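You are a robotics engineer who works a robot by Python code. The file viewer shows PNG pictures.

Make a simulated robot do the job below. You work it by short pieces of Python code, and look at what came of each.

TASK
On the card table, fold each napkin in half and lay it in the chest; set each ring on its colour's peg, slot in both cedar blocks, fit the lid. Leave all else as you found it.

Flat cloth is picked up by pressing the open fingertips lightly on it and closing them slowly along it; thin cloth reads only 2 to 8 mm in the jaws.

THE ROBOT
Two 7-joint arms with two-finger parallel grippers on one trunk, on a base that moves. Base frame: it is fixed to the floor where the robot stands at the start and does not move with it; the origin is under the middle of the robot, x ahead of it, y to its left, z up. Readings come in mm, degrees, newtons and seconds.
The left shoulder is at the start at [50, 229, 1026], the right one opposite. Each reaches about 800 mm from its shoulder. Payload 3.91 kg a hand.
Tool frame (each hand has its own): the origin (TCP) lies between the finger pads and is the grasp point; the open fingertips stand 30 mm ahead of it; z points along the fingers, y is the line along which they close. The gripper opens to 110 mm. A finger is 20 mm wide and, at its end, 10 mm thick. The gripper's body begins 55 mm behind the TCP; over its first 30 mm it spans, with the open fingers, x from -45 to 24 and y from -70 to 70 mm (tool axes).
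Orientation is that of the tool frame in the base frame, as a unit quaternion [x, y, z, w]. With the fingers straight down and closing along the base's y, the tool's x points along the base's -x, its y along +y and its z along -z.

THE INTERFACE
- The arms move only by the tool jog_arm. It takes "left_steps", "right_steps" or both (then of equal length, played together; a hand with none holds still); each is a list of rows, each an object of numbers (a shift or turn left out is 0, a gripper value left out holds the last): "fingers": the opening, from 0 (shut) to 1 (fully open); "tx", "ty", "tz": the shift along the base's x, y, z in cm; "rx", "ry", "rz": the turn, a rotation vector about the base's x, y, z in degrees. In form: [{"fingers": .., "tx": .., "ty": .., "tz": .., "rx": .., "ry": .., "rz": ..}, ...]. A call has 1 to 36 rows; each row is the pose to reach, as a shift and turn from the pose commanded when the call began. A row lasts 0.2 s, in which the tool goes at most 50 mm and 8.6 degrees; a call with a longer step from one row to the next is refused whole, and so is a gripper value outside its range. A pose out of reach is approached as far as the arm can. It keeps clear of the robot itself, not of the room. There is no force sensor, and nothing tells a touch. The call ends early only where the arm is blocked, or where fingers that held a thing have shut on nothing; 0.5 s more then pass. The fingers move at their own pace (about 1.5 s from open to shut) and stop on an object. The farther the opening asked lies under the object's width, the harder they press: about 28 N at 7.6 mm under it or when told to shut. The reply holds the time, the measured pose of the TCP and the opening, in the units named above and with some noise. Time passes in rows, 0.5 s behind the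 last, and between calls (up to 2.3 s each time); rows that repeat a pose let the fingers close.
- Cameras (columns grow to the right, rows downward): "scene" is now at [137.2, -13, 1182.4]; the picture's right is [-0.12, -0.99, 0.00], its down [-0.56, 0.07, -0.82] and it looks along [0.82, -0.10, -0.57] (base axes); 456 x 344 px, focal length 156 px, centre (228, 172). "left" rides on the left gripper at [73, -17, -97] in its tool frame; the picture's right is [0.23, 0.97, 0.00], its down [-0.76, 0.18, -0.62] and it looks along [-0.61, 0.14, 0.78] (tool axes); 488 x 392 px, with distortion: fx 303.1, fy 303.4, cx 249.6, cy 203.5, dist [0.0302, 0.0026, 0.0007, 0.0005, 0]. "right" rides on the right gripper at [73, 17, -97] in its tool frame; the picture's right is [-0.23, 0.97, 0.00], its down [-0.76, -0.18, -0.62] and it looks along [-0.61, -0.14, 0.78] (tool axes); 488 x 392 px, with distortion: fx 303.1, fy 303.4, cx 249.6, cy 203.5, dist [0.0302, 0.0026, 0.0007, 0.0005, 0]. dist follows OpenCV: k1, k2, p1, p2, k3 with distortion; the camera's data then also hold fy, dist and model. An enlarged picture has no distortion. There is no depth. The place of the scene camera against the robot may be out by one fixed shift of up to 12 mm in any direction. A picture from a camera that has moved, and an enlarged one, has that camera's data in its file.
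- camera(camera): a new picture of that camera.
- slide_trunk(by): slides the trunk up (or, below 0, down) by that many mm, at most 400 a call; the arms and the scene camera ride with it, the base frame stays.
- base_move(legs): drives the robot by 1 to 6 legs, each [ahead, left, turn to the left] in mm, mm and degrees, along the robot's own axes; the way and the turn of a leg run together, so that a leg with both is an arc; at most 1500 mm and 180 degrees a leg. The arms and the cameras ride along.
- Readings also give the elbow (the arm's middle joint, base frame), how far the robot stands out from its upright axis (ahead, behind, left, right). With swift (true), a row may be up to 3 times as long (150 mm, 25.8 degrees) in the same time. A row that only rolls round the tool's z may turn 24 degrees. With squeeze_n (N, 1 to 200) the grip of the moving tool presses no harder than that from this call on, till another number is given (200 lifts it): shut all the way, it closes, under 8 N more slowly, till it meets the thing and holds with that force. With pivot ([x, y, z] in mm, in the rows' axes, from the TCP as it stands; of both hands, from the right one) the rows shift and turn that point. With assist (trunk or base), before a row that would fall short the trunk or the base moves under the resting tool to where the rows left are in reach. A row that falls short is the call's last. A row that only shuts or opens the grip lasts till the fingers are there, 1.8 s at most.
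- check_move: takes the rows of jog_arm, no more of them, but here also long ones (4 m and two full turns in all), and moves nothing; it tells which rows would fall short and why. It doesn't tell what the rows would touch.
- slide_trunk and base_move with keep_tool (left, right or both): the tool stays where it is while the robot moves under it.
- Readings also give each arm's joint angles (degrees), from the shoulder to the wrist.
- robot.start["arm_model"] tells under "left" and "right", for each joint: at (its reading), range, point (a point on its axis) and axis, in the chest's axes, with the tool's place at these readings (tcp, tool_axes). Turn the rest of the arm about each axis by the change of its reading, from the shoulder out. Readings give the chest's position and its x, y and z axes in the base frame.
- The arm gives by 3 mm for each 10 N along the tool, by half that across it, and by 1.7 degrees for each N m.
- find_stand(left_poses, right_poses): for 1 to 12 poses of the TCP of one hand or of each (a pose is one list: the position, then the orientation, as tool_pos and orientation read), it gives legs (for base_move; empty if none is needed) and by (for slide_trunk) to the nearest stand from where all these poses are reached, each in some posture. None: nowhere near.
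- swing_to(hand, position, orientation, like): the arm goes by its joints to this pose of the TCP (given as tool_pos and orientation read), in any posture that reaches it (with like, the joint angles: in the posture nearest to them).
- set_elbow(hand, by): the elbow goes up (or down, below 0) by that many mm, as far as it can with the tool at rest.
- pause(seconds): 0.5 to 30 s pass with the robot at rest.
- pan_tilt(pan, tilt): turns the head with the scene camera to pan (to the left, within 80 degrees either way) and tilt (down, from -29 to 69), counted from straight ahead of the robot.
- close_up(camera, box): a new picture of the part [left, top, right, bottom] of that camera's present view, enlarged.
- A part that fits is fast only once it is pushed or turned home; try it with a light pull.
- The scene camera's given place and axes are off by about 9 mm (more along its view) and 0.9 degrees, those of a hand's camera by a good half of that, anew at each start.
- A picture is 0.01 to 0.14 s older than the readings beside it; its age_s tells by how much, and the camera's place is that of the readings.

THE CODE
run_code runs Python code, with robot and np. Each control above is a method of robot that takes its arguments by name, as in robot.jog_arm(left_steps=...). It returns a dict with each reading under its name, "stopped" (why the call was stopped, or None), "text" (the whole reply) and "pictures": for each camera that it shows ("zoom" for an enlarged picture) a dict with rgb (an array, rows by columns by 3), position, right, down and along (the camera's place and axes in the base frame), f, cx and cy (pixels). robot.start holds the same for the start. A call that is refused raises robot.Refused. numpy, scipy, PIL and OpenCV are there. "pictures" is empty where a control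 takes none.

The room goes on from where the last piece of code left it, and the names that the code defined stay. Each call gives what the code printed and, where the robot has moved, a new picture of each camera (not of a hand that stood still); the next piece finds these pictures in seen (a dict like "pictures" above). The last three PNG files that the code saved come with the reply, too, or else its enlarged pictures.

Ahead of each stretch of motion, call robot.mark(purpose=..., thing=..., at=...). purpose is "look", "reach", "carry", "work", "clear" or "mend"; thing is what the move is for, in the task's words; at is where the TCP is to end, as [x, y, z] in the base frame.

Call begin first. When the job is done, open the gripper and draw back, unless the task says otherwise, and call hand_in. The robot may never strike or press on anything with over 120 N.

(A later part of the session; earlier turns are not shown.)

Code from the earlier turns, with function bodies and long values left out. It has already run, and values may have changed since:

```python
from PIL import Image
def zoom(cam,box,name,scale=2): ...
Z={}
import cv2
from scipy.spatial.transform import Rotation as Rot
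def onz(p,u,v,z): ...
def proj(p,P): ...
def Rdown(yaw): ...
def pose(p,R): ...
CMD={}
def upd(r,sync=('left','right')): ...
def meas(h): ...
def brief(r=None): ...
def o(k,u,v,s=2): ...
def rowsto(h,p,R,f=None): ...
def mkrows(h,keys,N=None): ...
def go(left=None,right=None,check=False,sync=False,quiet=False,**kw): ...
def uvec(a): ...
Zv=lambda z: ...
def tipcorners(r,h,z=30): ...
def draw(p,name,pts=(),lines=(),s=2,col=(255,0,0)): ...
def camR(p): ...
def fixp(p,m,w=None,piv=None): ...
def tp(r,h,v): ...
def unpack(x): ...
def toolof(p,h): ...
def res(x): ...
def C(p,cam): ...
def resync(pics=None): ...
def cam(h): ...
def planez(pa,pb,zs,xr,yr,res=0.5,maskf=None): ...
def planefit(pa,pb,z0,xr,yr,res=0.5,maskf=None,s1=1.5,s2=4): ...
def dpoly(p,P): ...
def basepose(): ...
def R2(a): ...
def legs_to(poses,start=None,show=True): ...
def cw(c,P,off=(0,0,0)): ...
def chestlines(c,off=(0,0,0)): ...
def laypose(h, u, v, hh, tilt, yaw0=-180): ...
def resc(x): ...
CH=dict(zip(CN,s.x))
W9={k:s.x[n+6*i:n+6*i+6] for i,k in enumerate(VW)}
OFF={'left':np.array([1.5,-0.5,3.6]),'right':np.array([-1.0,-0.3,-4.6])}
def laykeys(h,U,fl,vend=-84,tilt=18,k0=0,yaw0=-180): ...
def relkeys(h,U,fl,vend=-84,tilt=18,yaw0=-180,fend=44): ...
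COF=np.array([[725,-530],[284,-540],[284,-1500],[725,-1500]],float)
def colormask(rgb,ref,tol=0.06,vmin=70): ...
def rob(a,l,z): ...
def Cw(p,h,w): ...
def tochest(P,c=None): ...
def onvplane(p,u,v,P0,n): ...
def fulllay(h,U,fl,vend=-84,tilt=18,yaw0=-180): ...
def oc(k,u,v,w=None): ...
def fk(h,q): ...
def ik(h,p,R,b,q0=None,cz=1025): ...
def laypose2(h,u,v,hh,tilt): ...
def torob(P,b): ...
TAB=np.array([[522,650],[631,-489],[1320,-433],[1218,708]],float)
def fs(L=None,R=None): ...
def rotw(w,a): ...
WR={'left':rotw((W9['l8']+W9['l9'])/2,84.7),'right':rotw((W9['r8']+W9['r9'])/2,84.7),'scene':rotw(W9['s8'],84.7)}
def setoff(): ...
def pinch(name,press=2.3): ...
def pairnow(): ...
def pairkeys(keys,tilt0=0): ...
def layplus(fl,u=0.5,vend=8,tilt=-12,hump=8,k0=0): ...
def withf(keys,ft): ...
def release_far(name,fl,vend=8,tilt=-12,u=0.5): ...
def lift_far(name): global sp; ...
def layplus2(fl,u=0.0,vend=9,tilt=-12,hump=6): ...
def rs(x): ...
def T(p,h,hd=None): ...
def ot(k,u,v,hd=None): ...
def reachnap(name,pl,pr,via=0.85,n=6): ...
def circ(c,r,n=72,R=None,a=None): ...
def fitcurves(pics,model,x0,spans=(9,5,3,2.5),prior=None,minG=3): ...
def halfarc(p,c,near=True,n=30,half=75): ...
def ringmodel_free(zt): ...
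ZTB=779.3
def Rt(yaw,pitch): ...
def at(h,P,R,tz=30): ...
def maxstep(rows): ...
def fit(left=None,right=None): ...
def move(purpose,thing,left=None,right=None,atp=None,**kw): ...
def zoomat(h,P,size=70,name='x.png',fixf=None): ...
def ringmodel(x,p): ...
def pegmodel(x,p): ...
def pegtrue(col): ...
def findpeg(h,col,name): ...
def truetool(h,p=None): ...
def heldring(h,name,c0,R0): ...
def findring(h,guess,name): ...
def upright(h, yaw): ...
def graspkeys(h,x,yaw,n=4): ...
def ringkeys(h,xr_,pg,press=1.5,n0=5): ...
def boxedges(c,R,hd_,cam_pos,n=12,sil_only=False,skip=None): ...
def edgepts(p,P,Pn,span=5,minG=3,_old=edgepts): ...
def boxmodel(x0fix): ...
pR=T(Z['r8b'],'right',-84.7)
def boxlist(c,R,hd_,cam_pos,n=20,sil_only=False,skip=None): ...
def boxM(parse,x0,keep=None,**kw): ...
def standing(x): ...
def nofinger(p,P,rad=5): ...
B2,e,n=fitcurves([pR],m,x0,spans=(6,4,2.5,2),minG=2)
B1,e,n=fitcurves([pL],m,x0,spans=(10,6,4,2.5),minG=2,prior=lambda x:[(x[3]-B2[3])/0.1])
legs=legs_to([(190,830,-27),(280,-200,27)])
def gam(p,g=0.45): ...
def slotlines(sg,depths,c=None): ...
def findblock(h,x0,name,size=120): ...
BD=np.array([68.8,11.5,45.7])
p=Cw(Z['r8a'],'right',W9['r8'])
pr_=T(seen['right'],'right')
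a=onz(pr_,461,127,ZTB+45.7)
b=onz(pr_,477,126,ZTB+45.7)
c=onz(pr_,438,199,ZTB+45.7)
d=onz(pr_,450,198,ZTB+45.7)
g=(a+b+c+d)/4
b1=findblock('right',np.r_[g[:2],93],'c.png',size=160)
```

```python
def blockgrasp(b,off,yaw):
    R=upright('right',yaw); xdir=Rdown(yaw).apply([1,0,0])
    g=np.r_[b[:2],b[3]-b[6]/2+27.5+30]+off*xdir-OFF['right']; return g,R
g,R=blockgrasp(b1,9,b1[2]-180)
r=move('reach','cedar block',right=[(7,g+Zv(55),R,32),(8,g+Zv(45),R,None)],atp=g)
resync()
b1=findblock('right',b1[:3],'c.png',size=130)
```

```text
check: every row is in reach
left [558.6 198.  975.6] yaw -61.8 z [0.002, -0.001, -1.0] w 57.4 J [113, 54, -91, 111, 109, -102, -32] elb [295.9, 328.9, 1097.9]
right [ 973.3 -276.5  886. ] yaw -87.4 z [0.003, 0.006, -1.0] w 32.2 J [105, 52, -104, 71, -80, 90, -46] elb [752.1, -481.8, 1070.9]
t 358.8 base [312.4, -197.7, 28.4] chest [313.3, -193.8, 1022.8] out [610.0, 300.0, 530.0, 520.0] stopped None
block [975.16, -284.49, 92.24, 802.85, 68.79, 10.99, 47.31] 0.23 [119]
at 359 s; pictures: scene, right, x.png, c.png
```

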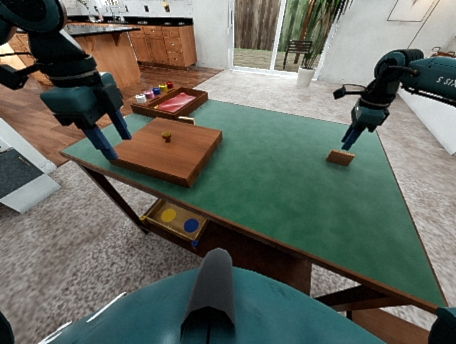

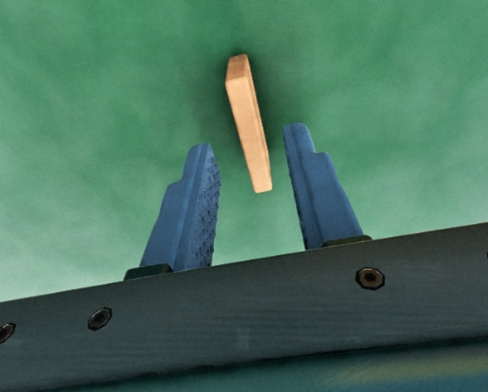

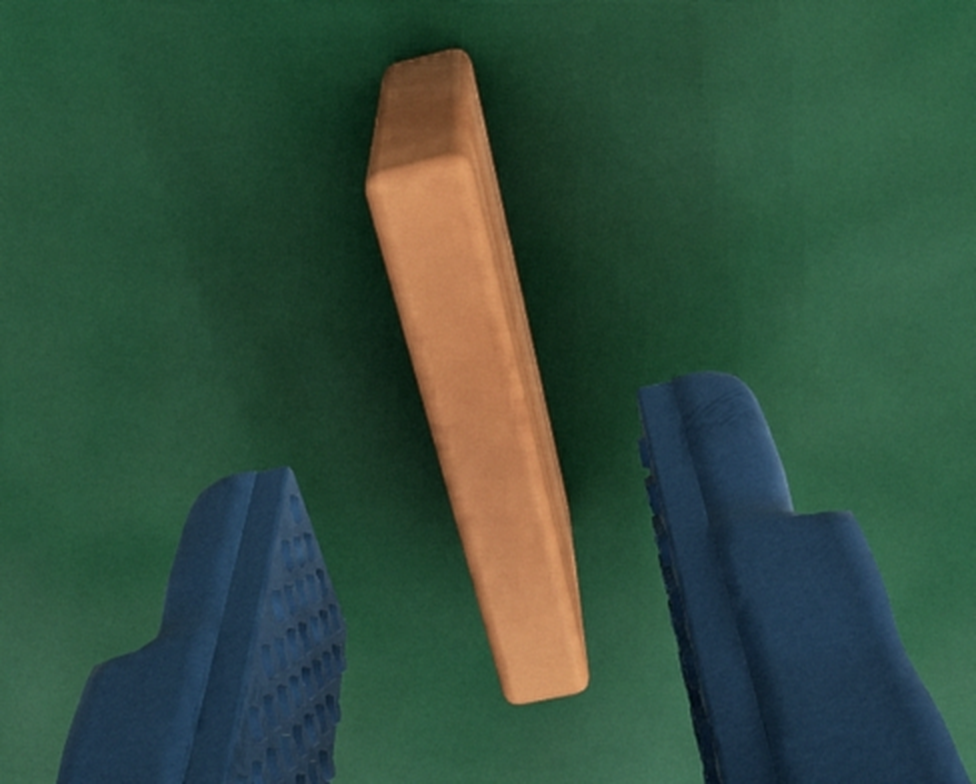

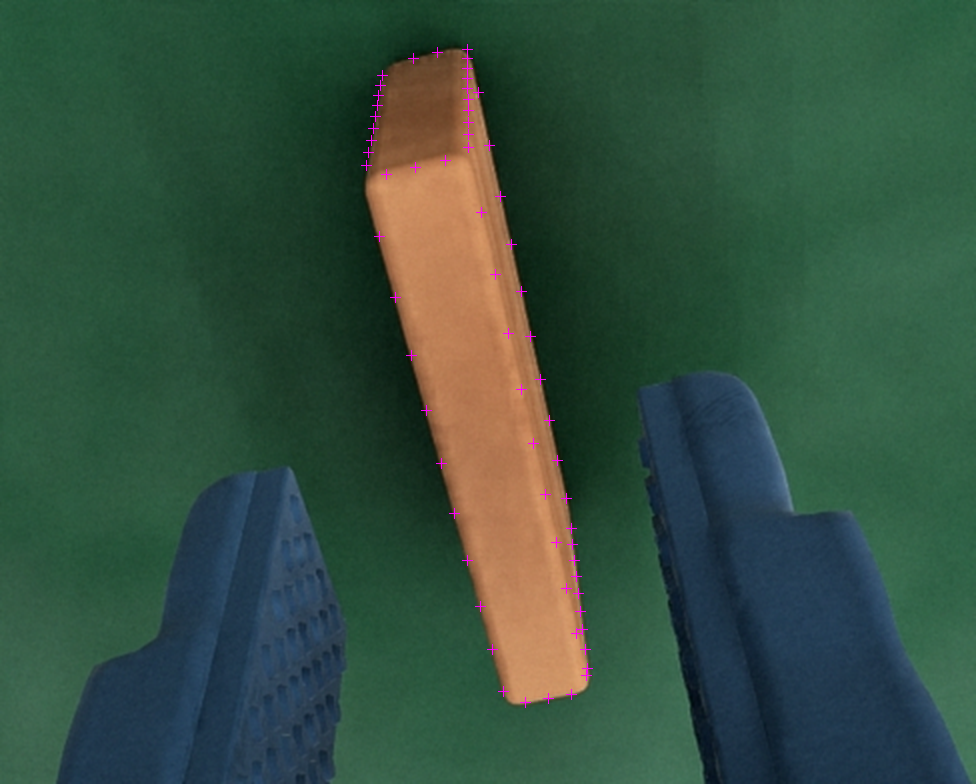

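```python
def rboxM(parse,x0,keep=None,n=20,inner=True,**kw):
    """parse(x,p)-> c,R,half dims,r ; rounded box"""
    cache={}
    def m(x,p):
        if id(p) not in cache:
            c,R,hd_,r_=parse(x0,p); U,E=boxlist(c,R,hd_,p['position'],n=n,**kw)
            cl=R.inv().apply(p['position']-c); S_=np.sign(U)*(E==0); vis=((S_*cl)>hd_)&(E==0); both=vis.sum(1)==2
            k=np.ones(len(U),bool) if inner else ~both
            if keep is not None: k&=keep(p,R.apply(U*hd_)+c)
            cache[id(p)]=(U[k],E[k],S_[k],both[k])
        U,E,S_,both=cache[id(p)]; c,R,hd_,r_=parse(x,p)
        Q=R.apply(U*hd_-S_*r_)+c; N=np.cross(Q-p['position'],R.apply(E)); N/=np.linalg.norm(N,axis=1,keepdims=True)
        D=R.apply(S_)/np.sqrt(2); N*=np.sign((N*D).sum(1,keepdims=True)+1e-9)
        P=Q+r_*np.where(both[:,None],D,N); return P,P+N
    return m
pN=zoomat('right',np.r_[b1[:2],ZTB+25],130,fixf=lambda p:T(p,'right'))
pics=[pN,pr_,pR]; idx={id(p):i for i,p in enumerate(pics)}
def parse(x,p):
    i=idx[id(p)]; y=x[4+4*i:8+4*i]; return np.r_[y[:2],y[3]+x[2]/2],Rot.from_euler('z',y[2],degrees=True),x[:3]/2,x[3]
y0=np.r_[69.5,11.2,46.8,1.3,b1[:3],ZTB,975.3,-285.4,92.3,ZTB,B2[:3],ZTB]
m=rboxM(parse,y0,keep=nofinger,inner=False)
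x,e,n=fitcurves(pics,m,y0,spans=(4,2.5,2),minG=2,prior=lambda x:np.r_[(x[7::4]-ZTB)/0.4,(x[3]-1.3)/0.3]); print(np.round(x,2).tolist(),e,n)
draw(pN,'a.png',pts=m(x,pN)[0],col=(255,0,255)); BX=x
```

```text
[69.32, 11.24, 47.77, 1.48, 975.1, -284.37, 92.36, 779.45, 974.36, -284.93, 92.23, 779.16, 914.8, 332.05, 103.66, 779.32] 0.11442413902327156 [90, 89, 89]
at 359 s; pictures: x.png, a.png
```

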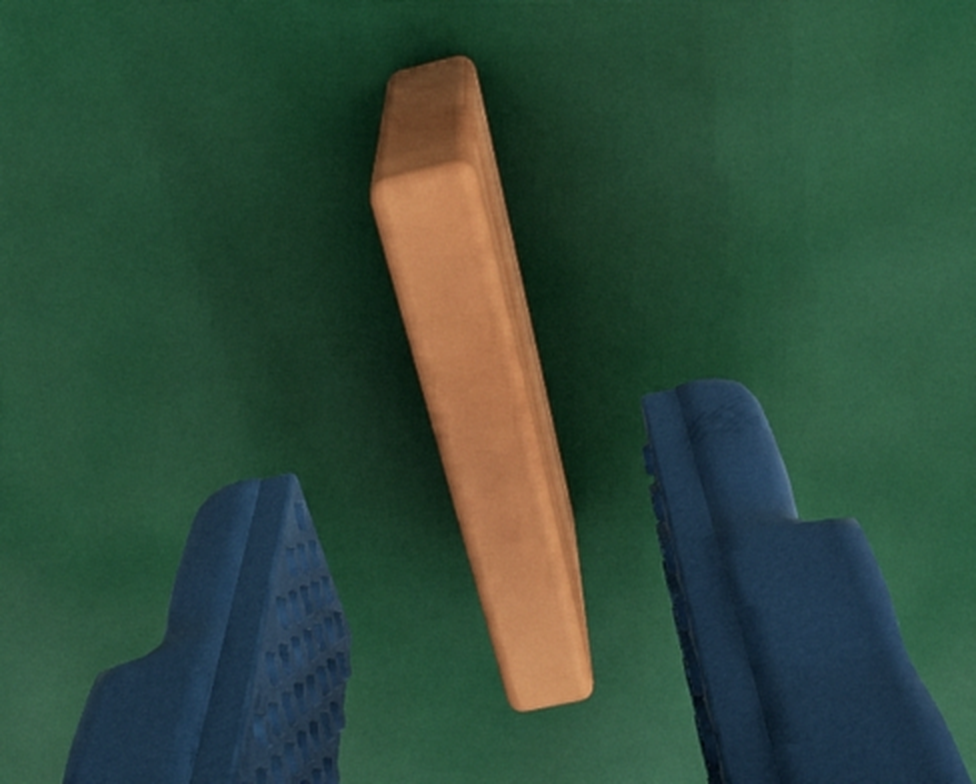

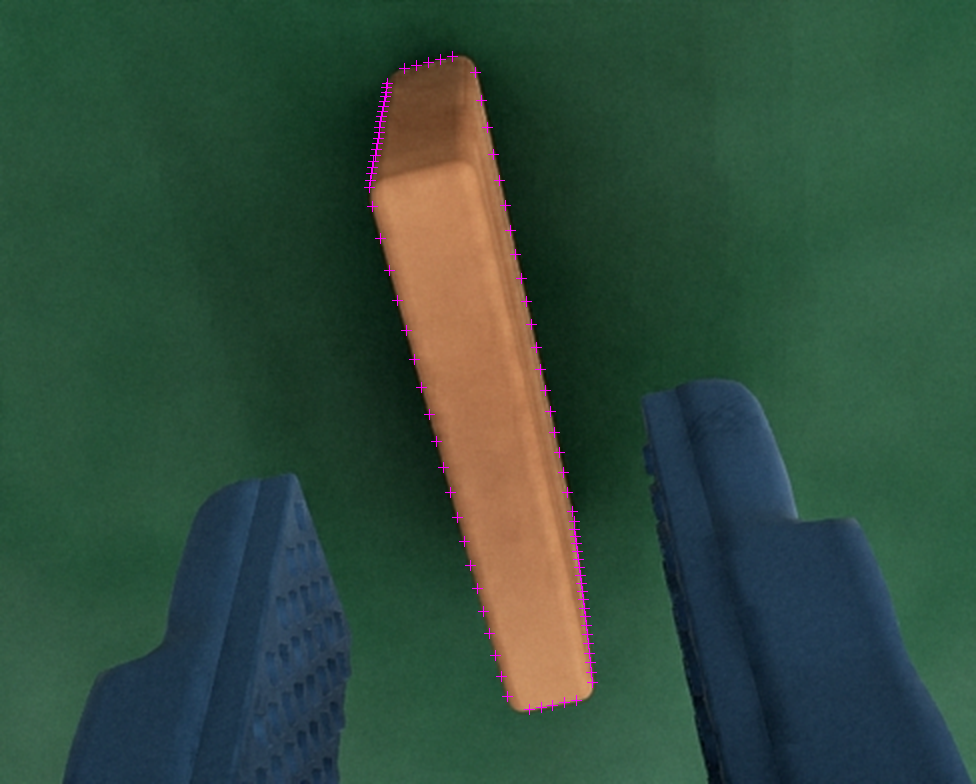

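```python
BD=BX[:3].copy(); BR=BX[3]
def blockgrasp(b,off,yaw):
    R=upright('right',yaw); xdir=Rdown(yaw).apply([1,0,0])
    g=np.r_[b[:2],b[3]+28+30]+off*xdir-OFF['right']; return g,R
g,R=blockgrasp(BX[4:8],9,BX[6]-180)
r=move('reach','cedar block',right=[(2,g+Zv(22),R,26),(5,g,R,22),(6,None,None,2)])
if 8<r['right_grip_width']<13:
    hd=basepose()[2]
    r=move('carry','cedar block',right=[(3,g+Zv(50),R,None),(13,rob(440,-10,965),upright('right',hd-115.3),None)])
    print('width',r['right_grip_width'])
    legs=legs_to([(195,800,-15),(905,1005,-60)])
```

```text
check: every row is in reach
left [558.5 198.  975.5] yaw -61.8 z [0.002, -0.001, -1.0] w 57.4 J [113, 54, -91, 111, 109, -102, -32] elb [295.9, 328.9, 1097.9]
right [ 972.1 -274.8  841.5] yaw -88.1 z [-0.001, -0.004, -1.0] w 10.3 J [100, 52, -105, 72, -82, 86, -45] elb [755.0, -480.0, 1054.0]
t 360.9 base [312.4, -197.7, 28.4] chest [313.3, -193.8, 1022.8] out [620.0, 300.0, 530.0, 520.0] stopped None
check: every row is in reach
left [558.5 198.1 975.5] yaw -61.8 z [0.0, 0.0, -1.0] w 57.4 J [113, 54, -91, 111, 109, -102, -32] elb [296.2, 329.0, 1099.0]
right [703.5   5.9 964.3] yaw -87.4 z [-0.001, -0.001, -1.0] w 10.3 J [112, 15, -95, 88, -68, 92, 8] elb [742.0, -292.0, 1138.0]
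t 364.3 base [312.4, -197.7, 28.4] chest [313.2, -193.7, 1023.1] out [510.0, 300.0, 530.0, 350.0] stopped None
width 10.3
legs [[-3.4, 1024.8, -43.2], [450.0, 610.4, -45.0]] clear(table,coffee) [(288, 346), (301, 1343)]
at 364 s; pictures: scene, right
```

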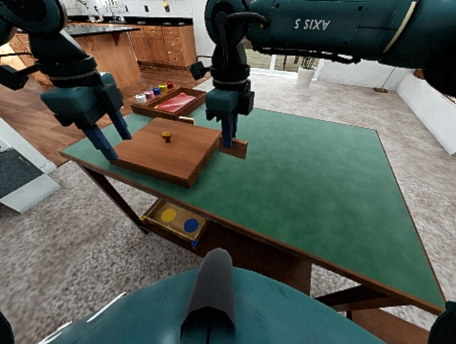

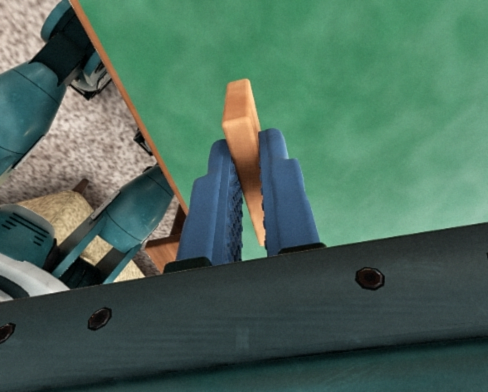

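```python
b=(900,1005,-53)
for nm,P,yw in(('slot+',(1132,608,895),-175.3),('slot-',(977,595,895),-175.3),('block2',(915,332,842),-76),('knob',(746,276,860),-82),('knob up',(746,276,930),-82),('lid',(1058,547,905),-175)):
    q,e=ik('right',P,Rdown(yw),b); print(nm,np.round(q),e)
legs=legs_to([(215,880,-17),b])
robot.mark(purpose='carry',thing='cedar block',at=[1132,608,872])
r=upd(robot.base_move(legs=legs)); brief(); setoff(); print(round(dpoly(basepose()[:2],TAB)))
```

```text
slot+ [ 107.   22. -101.   94.  -75.   85.   12.] 0.0
slot- [ 110.   51. -101.  122.  -77.   87.   11.] 0.0
block2 [  99.   52. -104.   70.  -82.   86. -140.] 0.0
knob [ 103.   65. -106.   58.  -83.   89. -159.] 0.0
knob up [ 111.   63. -105.   55.  -85.   98. -160.] 0.0
lid [ 108.   37. -101.  100.  -76.   88.    3.] 0.0
legs [[7.1, 1106.6, -45.2], [497.6, 503.5, -36.0]] clear(table,coffee) [(288, 346), (322, 1422)]
left [1339.9  791.9  975.7] yaw -145.3 z [-0.002, -0.001, -1.0] w 57.4 J [113, 54, -91, 111, 109, -102, -32] elb [1441.1, 1066.9, 1099.0]
right [1165.   625.3  964.5] yaw -170.9 z [-0.0, 0.002, -1.0] w 10.3 J [112, 15, -95, 88, -68, 92, 8] elb [873.9, 552.9, 1137.9]
t 378.9 base [924.0, 991.3, -55.2] chest [923.0, 990.8, 1023.0] out [510.0, 300.0, 530.0, 350.0] stopped None
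306
at 379 s; pictures: scene, right, left
```

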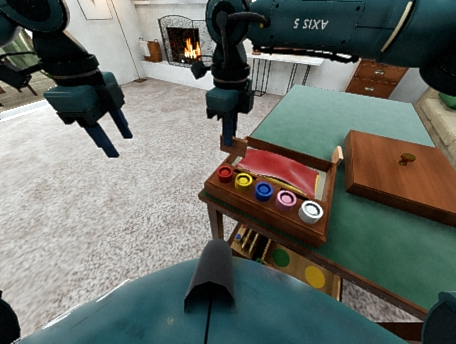

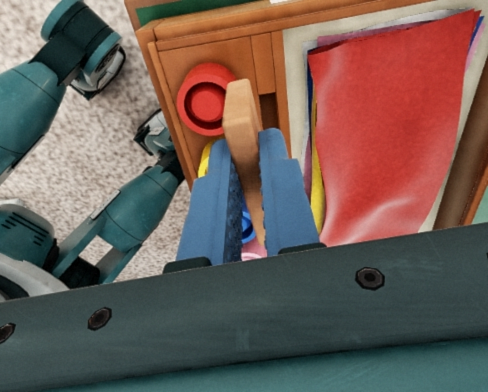

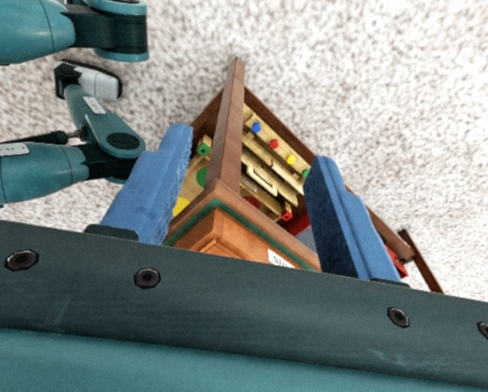

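```python
def heldblock(c0,name):
    h='right'; t,R=truetool(h); Rb0=R*Rot.from_euler('x',180,degrees=True)
    p=zoomat(h,t+R.apply(c0)+R.apply([15,0,0]),125,fixf=lambda p:T(p,h))
    def parse(x,p): return t+R.apply(x[:3]),R*Rot.from_rotvec(x[3:6],degrees=True)*Rot.from_euler('x',180,degrees=True),BD/2,BR
    y0=np.r_[c0,0,0,0]; m=rboxM(parse,y0,keep=lambda p,P:nofinger(p,P,7),n=30,inner=False)
    x,e,n=fitcurves([p],m,y0,spans=(8,4,2.5,2),minG=1.5,prior=lambda x:np.r_[(x[:3]-c0)/[0.7,0.25,0.3],x[3:6]/[0.25,0.4,0.25]]*0.5)
    draw(p,name,pts=m(x,p)[0],col=(255,0,255)); print('held block in tool',np.round(x,2).tolist(),round(e,2),n); return x
resync()
c0=np.array([-9,0,58-BD[2]/2]); HB=heldblock(c0,'a.png')
```

```text
held block in tool [-8.89, 0.18, 34.04, 0.05, 0.45, 0.0] 0.11 [50]
at 379 s; pictures: x.png, a.png
```

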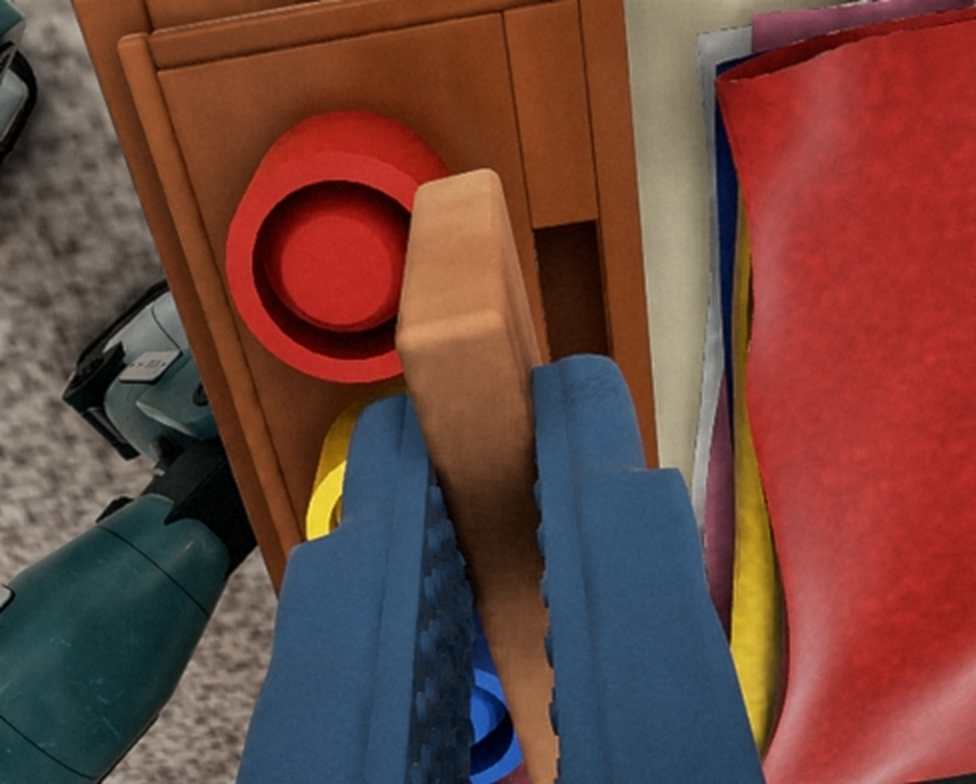

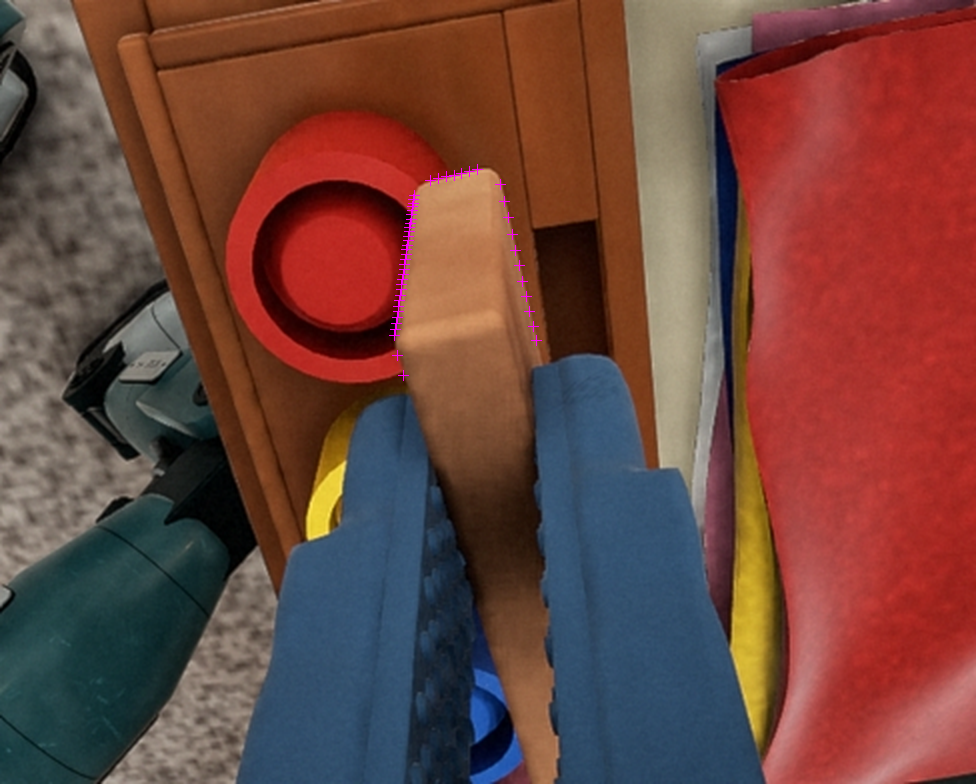

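```python
def slotpts(uc,vc,L,Wd,n=24,ends=(1,-1)):
    P=[];N=[]
    for s in(1,-1):
        u=np.linspace(-L/2+2,L/2-2,n); P.append(np.stack([uc+u,0*u+vc+s*Wd/2],1)); N.append(np.tile([0,s],(n,1)))
    for s in ends:
        v=np.linspace(-Wd/2+1.5,Wd/2-1.5,10); P.append(np.stack([0*v+uc+s*L/2,vc+v],1)); N.append(np.tile([s,0],(10,1)))
    return np.vstack(P),np.vstack(N)
def slotmodel(x,p):
    P,N=slotpts(0,0,x[3],x[4]); Q=P@R2(x[2]).T+x[:2]; Qn=(P+N)@R2(x[2]).T+x[:2]; z=np.full((len(P),1),CH['hsh'])
    return cw(CH,np.hstack([Q,z])),cw(CH,np.hstack([Qn,z]))
for k,h,w,uc in(('r9a','right','r9',-69.6),('r8a','right','r8',-69.6),('l9a','left','l9',69.6)):
    p=Cw(Z[k],h,W9[w]); x,e,n=fitcurves([p],slotmodel,[uc,54.7,0,71.2,12.8],spans=(4,2.5,2),minG=1.5); print(k,np.round(x,2).tolist(),round(e,2),n)
def slotpose(HB,uc,vc,dyaw,hbot):
    """told pose of the right hand that puts the held block's bottom centre at (uc,vc,hbot)"""
    Rb=Rot.from_euler('z',CH['yaw']+dyaw,degrees=True); Rtb=Rot.from_rotvec(HB[3:6],degrees=True)*Rot.from_euler('x',180,degrees=True)
    R=Rb*Rtb.inv(); t=cw(CH,[uc,vc,hbot+BD[2]/2])[0]-R.apply(HB[:3]); w=rotw(WR['right'],basepose()[2])
    return t-w[:3],Rot.from_rotvec(-w[3:],degrees=True)*R
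t,R=slotpose(HB,69.6,54.7,0,CH['hsh']+10); print(t,R.as_matrix())
r=move('carry','cedar block',right=[(3,t+Zv(35),R,None),(6,t,R,None)],atp=t-Zv(33))
```

```text
r9a [-69.58, 54.98, -0.18, 71.26, 13.72] 0.15 [68]
r8a [-69.64, 54.79, 0.02, 71.52, 13.49] 0.07 [68]
l9a [69.76, 55.1, -0.07, 71.69, 13.62] 0.11 [68]
[1133.1  609.3  904.5] [[ 1.   0.1 -0. ]
 [ 0.1 -1.  -0. ]
 [-0.   0.  -1. ]]
check: every row is in reach
left [1340.2  792.   975.6] yaw -145.3 z [-0.002, -0.001, -1.0] w 57.4 J [113, 54, -91, 111, 109, -102, -32] elb [1440.9, 1067.8, 1099.2]
right [1132.   609.6  904.8] yaw -175.1 z [-0.008, 0.002, -1.0] w 10.3 J [108, 22, -99, 98, -74, 86, 14] elb [844.1, 532.0, 1110.9]
t 380.6 base [924.1, 991.2, -55.2] chest [923.3, 990.8, 1023.0] out [510.0, 300.0, 530.0, 390.0] stopped None
at 381 s; pictures: scene, right
```

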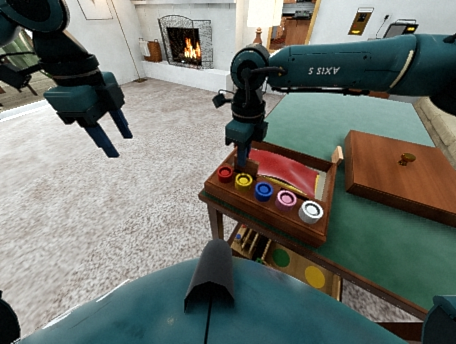

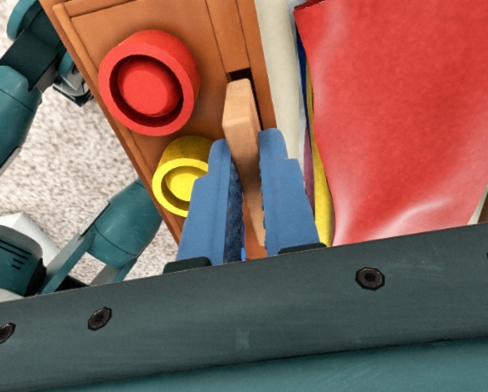

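```python
def footprint(HB):
    t,R=truetool('right'); Rb=R*Rot.from_rotvec(HB[3:6],degrees=True)*Rot.from_euler('x',180,degrees=True); c=t+R.apply(HB[:3])
    Q=np.array([[1,1,-1],[1,-1,-1],[-1,-1,-1],[-1,1,-1],[1,1,-1]])*BD/2; return Rb.apply(Q)+c,Rb
def slotcheck(uc,HB,name):
    Pc=cw(CH,[uc+30,54.9,CH['hsh']])[0]; p=zoomat('right',Pc,90,fixf=lambda p:T(p,'right'))
    def m(x,p):
        L,Wd=71.5,13.6; P=[];N=[]
        v=np.linspace(-Wd/2+1.2,Wd/2-1.2,14); P.append(np.stack([0*v+L/2,v],1)); N.append(np.tile([1,0],(14,1)))
        u=np.linspace(L/2-22,L/2-1.5,20); P.append(np.stack([u,0*u-Wd/2],1)); N.append(np.tile([0,1],(20,1)))
        u=np.linspace(L/2-3.5,L/2-1,5); P.append(np.stack([u,0*u+Wd/2],1)); N.append(np.tile([0,1],(5,1)))
        u=np.linspace(L/2-22,L/2+28,30); P.append(np.stack([u,0*u+x[3]],1)); N.append(np.tile([0,1],(30,1)))
        P=np.vstack(P);N=np.vstack(N); z=np.full((len(P),1),CH['hsh'])
        return cw(CH,np.hstack([P@R2(x[2]).T+x[:2],z])),cw(CH,np.hstack([(P+N)@R2(x[2]).T+x[:2],z]))
    x,e,n=fitcurves([p],m,[uc,54.9,0,CH['vA']-54.9],spans=(8,4,2.5),minG=1.5,prior=lambda x:[x[2]/0.3])
    F,Rb=footprint(HB); Fc=np.array([tochest(f) for f in F]); print('slot',np.round(x,2).tolist(),round(e,2),n); print('block bottom centre',np.round(Fc[:4].mean(0),2).tolist(),'rot',np.round((Rot.from_euler('z',-CH['yaw'],degrees=True)*Rb).as_rotvec(degrees=True),2).tolist())
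    F[:,2]=780+CH['hsh']; draw(p,name,pts=m(x,p)[0][::2],lines=[F],col=(0,255,255)); return x
resync(); sx=slotcheck(69.6,HB,'a.png')
```

```text
slot [70.46, 54.66, -0.12, -14.63] 0.08 [64]
block bottom centre [70.08, 54.52, 62.23] rot [0.25, 0.01, 0.22]
at 381 s; pictures: x.png, a.png
```

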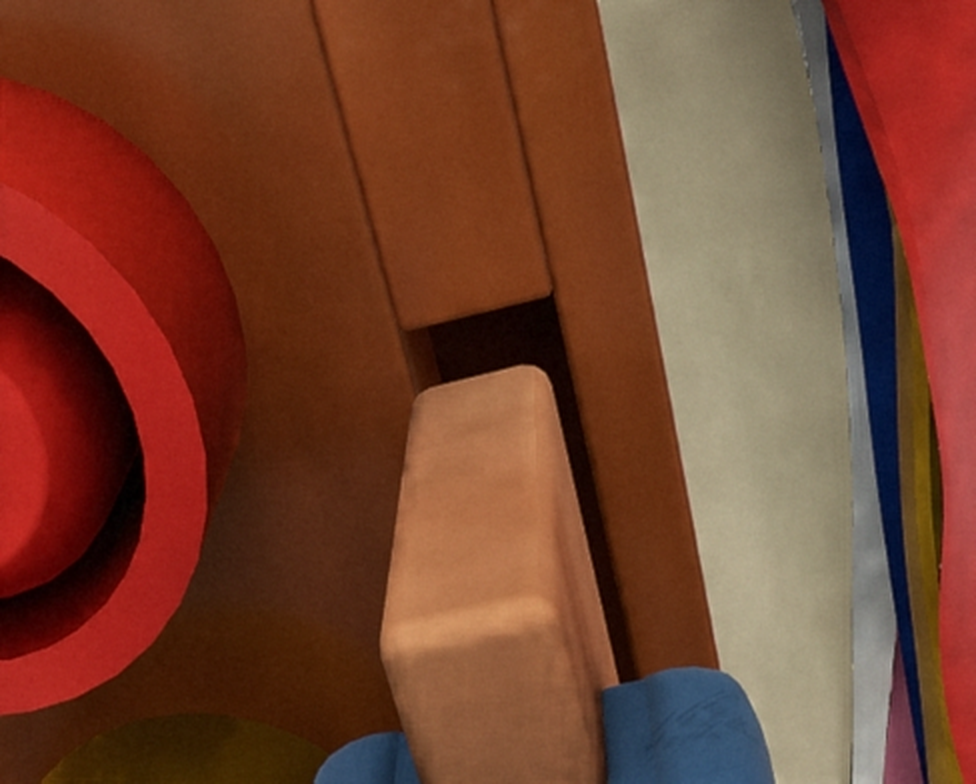

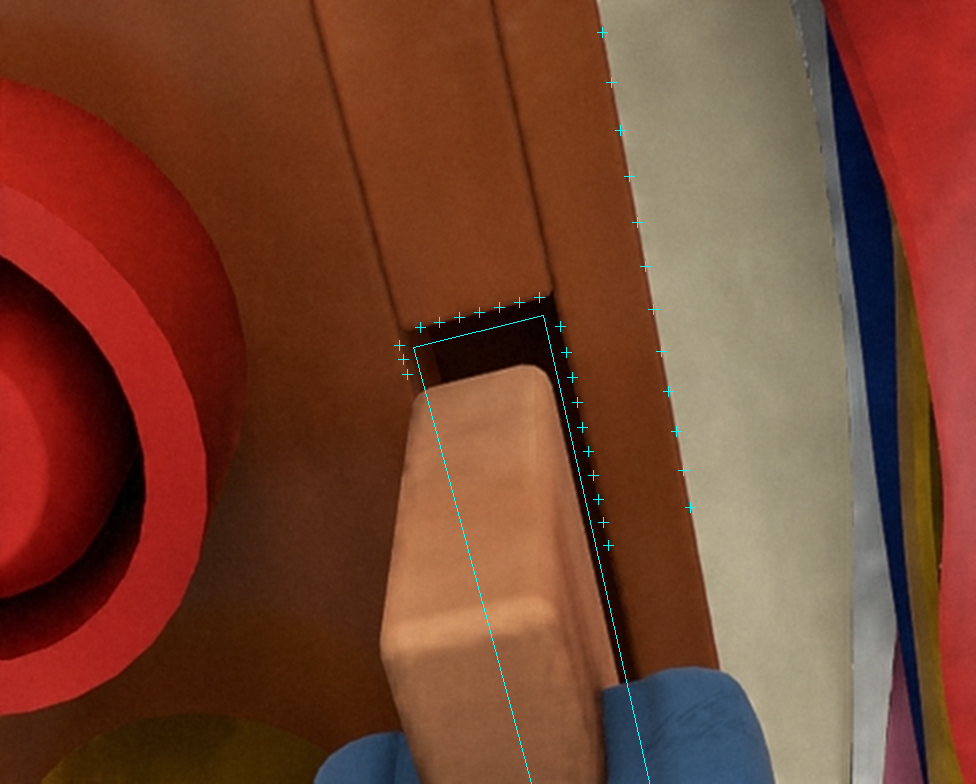

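```python
def insert(sx,HB,name):
    F,Rb=footprint(HB); c=tochest(F[:4].mean(0)); rot=(Rot.from_euler('z',-CH['yaw'],degrees=True)*Rb).as_rotvec(degrees=True)
    p0,R0=CMD['right']; dR=Rot.from_euler('z',sx[2]-rot[2],degrees=True)
    d=np.r_[R2(CH['yaw'])@[sx[0]-c[0],sx[1]-0.15-c[1]],0]; top=p0+d+Zv(CH['hsh']-c[2])
    r=move('work',name,right=[(1,top+Zv(7),dR*R0,None),(4,top-Zv(4),None,None)],atp=top-Zv(23),quiet=True)
    e=toolof(robot.camera(camera='right')['pictures']['right'],'right')[0]-CMD['right'][0]; print('entering: off by',e)
    if e[2]<1.2:
        r=move('work',name,right=[(3,top-Zv(19),None,None),(6,top-Zv(27),None,None)],atp=top-Zv(23))
        t=toolof(robot.camera(camera='right')['pictures']['right'],'right')[0]; print('home: off by',t-CMD['right'][0],'depth',top[2]-t[2])
    return top
top=insert(sx,HB,'cedar block')
p=zoomat('right',cw(CH,[95,54.9,CH['hsh']+5])[0],110,name='a.png')
Z['s41a']=zoom('scene',[200,135,300,210],'b.png')
```

```text
check: every row is in reach
entering: off by [-0.5  0.1 -0.1]
check: every row is in reach
left [1339.9  792.3  976. ] yaw -145.3 z [-0.001, -0.003, -1.0] w 57.4 J [113, 54, -91, 111, 109, -102, -32] elb [1441.0, 1066.9, 1099.1]
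right [1132.1  609.5  871.4] yaw -175.6 z [-0.006, -0.0, -1.0] w 10.3 J [105, 22, -101, 99, -77, 83, 15] elb [846.0, 529.1, 1094.9]
t 383.0 base [924.1, 991.2, -55.2] chest [923.0, 991.2, 1023.2] out [510.0, 300.0, 530.0, 390.0] stopped None
home: off by [-0.4 -0.1  3.8] depth 23.16669481589986
at 383 s; pictures: scene, right, a.png, b.png
```

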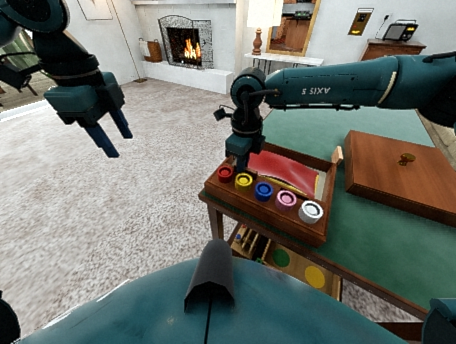

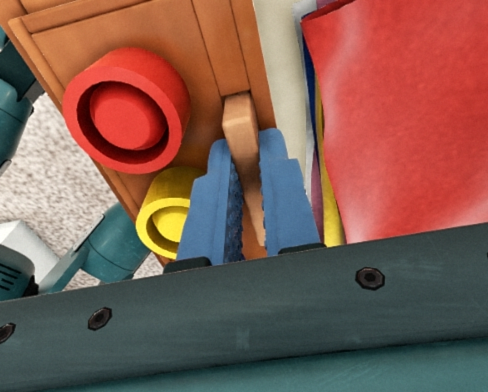

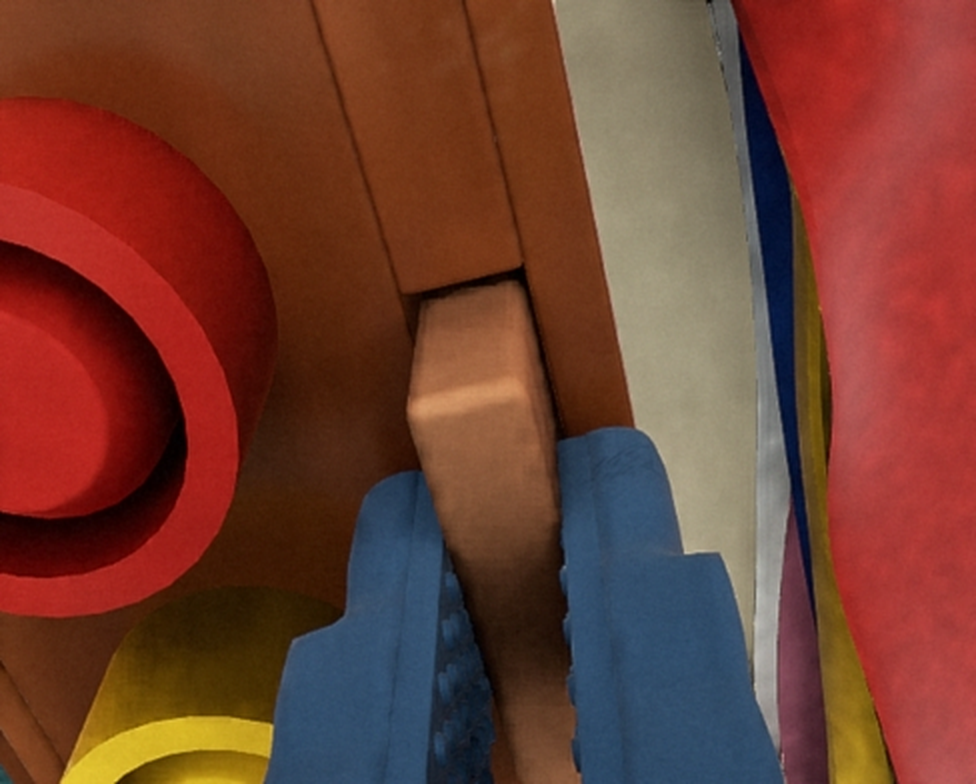

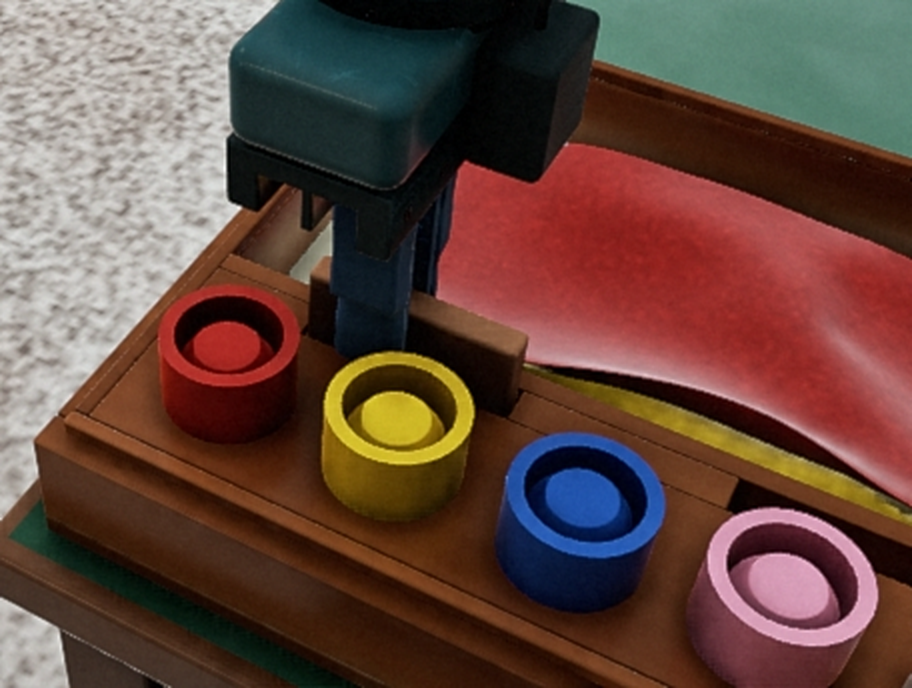

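```python
b2=BX[12:16].copy()
g,R=blockgrasp(b2,-9,b2[2])
p0=toolof(seen['right'],'right')[0]; R0=CMD['right'][1]
r=move('reach','second cedar block',right=[(1,p0-Zv(0.5),None,17),(4,p0+Zv(32),None,17),(7,p0+[-15,-30,62],Rdown(-182),24),(17,g+Zv(70),R,32),(19,g+Zv(47),R,None)],atp=g)
resync()
def findblock2(b,name):
    p=zoomat('right',np.r_[b[:2],ZTB+28],140,fixf=lambda p:T(p,'right'))
    def parse(x,p): return np.r_[x[:2],x[3]+BD[2]/2],Rot.from_euler('z',x[2],degrees=True),BD/2,BR
    m=rboxM(parse,b,keep=nofinger,inner=False)
    x,e,n=fitcurves([p],m,b,spans=(12,8,4,2.5,2),minG=1.5,prior=lambda x:[(x[3]-ZTB)/0.7]); print(np.round(x,2).tolist(),round(e,2),n); draw(p,name,pts=m(x,p)[0],col=(255,0,255)); return x
b2=findblock2(b2,'a.png')
Z['s42a']=zoom('scene',[200,135,340,240],'b.png')
```

```text
check: every row is in reach
left [1340.2  792.   975.8] yaw -145.3 z [-0.001, -0.003, -1.0] w 57.4 J [113, 54, -91, 111, 109, -102, -32] elb [1441.0, 1067.0, 1097.9]
right [911.3 342.2 889.1] yaw 103.6 z [-0.002, -0.003, -1.0] w 30.4 J [110, 54, -111, 77, -78, 88, 42] elb [675.0, 528.0, 1084.0]
t 388.3 base [924.1, 991.2, -55.2] chest [923.3, 990.8, 1022.6] out [620.0, 300.0, 530.0, 530.0] stopped None
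[914.76, 333.82, 104.73, 759.36] 0.51 [62]
at 388 s; pictures: scene, right, x.png, a.png, b.png
```

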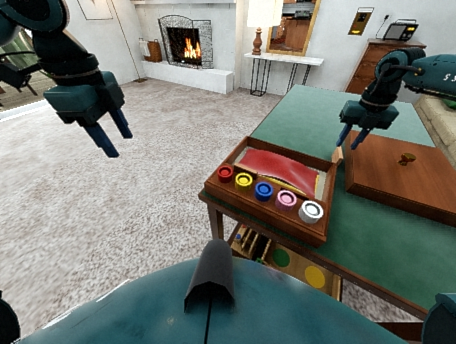

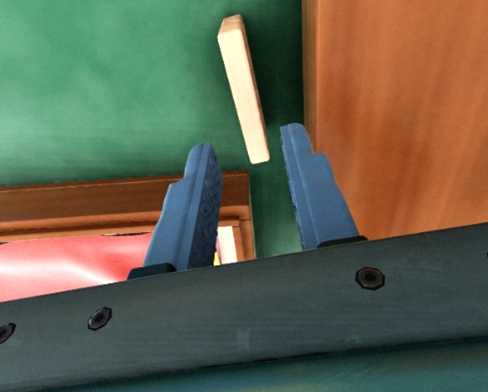

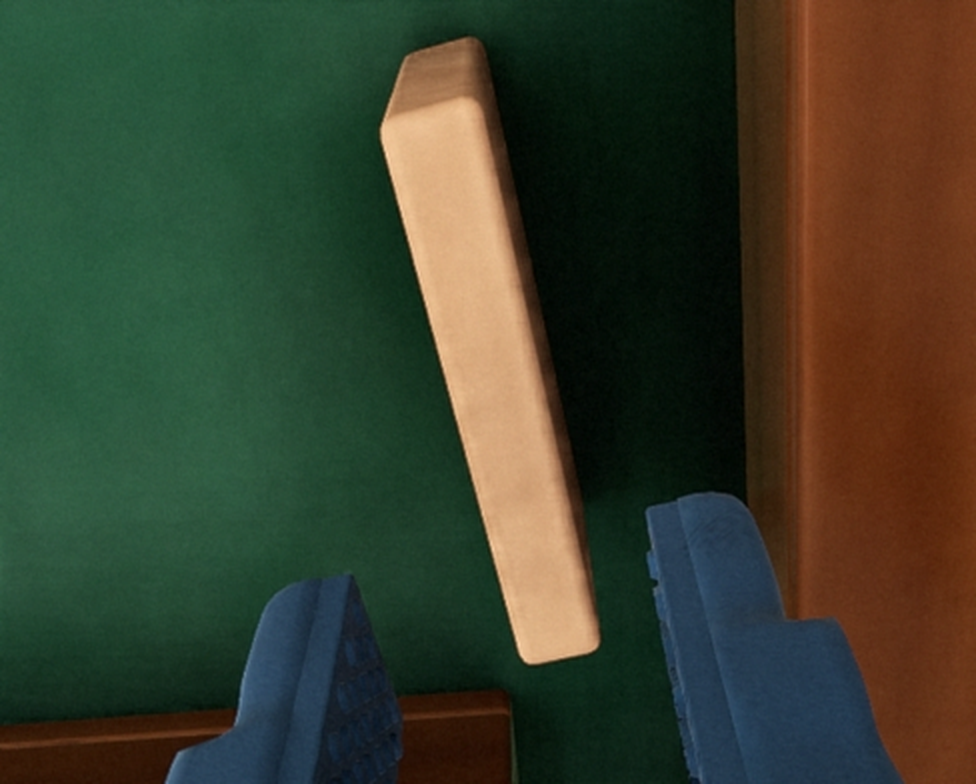

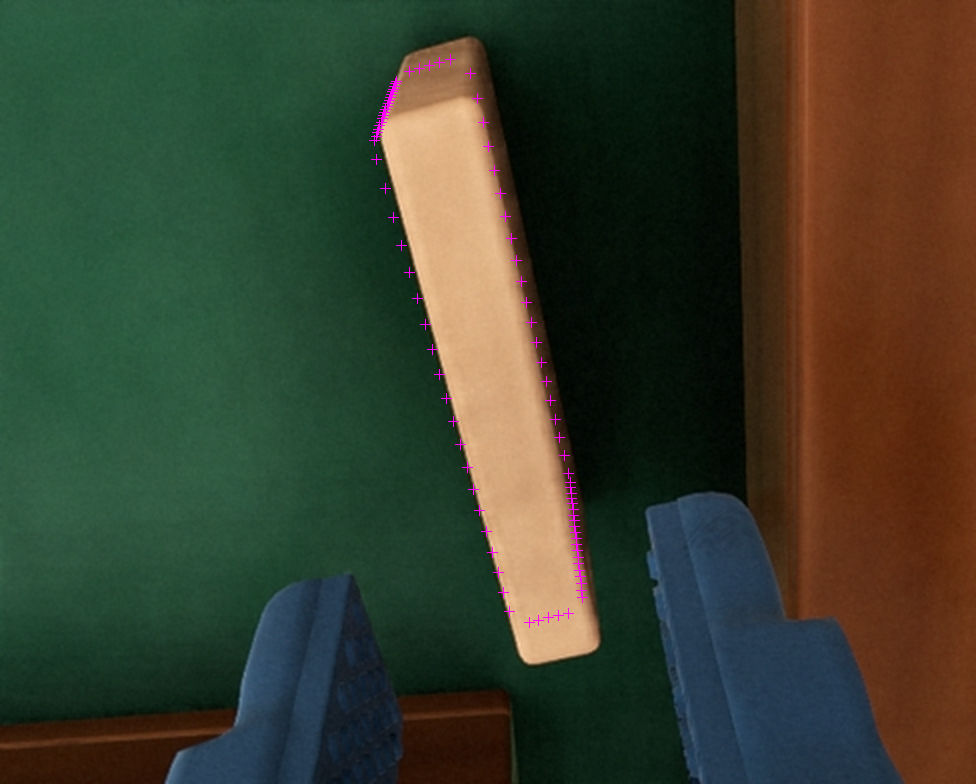

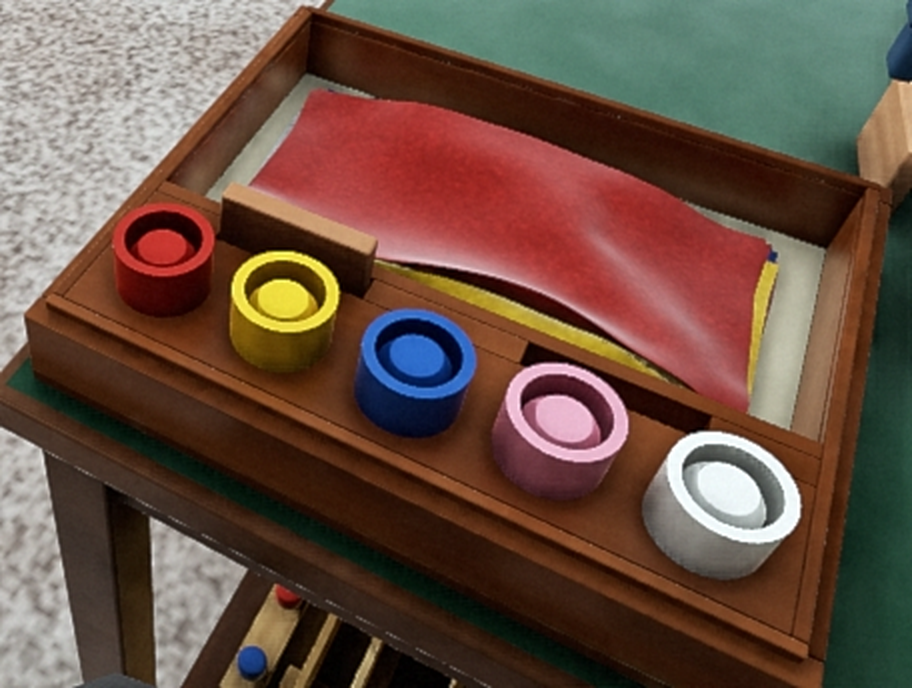

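```python
def findblock2(b,name):
    p=zoomat('right',np.r_[b[:2],ZTB+28],140,fixf=lambda p:T(p,'right')); p=gam(p,0.6)
    def parse(x,p): return np.r_[x[:2],ZTB+1.5*np.tanh(x[3])+BD[2]/2],Rot.from_euler('z',x[2],degrees=True),BD/2,BR
    b=np.r_[b[:3],0]; m=rboxM(parse,b,keep=nofinger,inner=False); print('start',b); draw(p,'b.png',pts=m(b,p)[0],col=(255,0,255))
    x,e,n=fitcurves([p],m,b,spans=(5,3,2.5,2),minG=1.5,prior=lambda x:[x[3]]); draw(p,name,pts=m(x,p)[0],col=(255,0,255)); x[3]=ZTB+1.5*np.tanh(x[3]); print(np.round(x,2).tolist(),round(e,2),n); return x
b2=findblock2(BX[12:16],'a.png')
```

```text
start [914.8 332.  103.7   0. ]
[914.28, 332.14, 104.1, 779.36] 0.42 [72]
at 388 s; pictures: x.png, b.png, a.png
```

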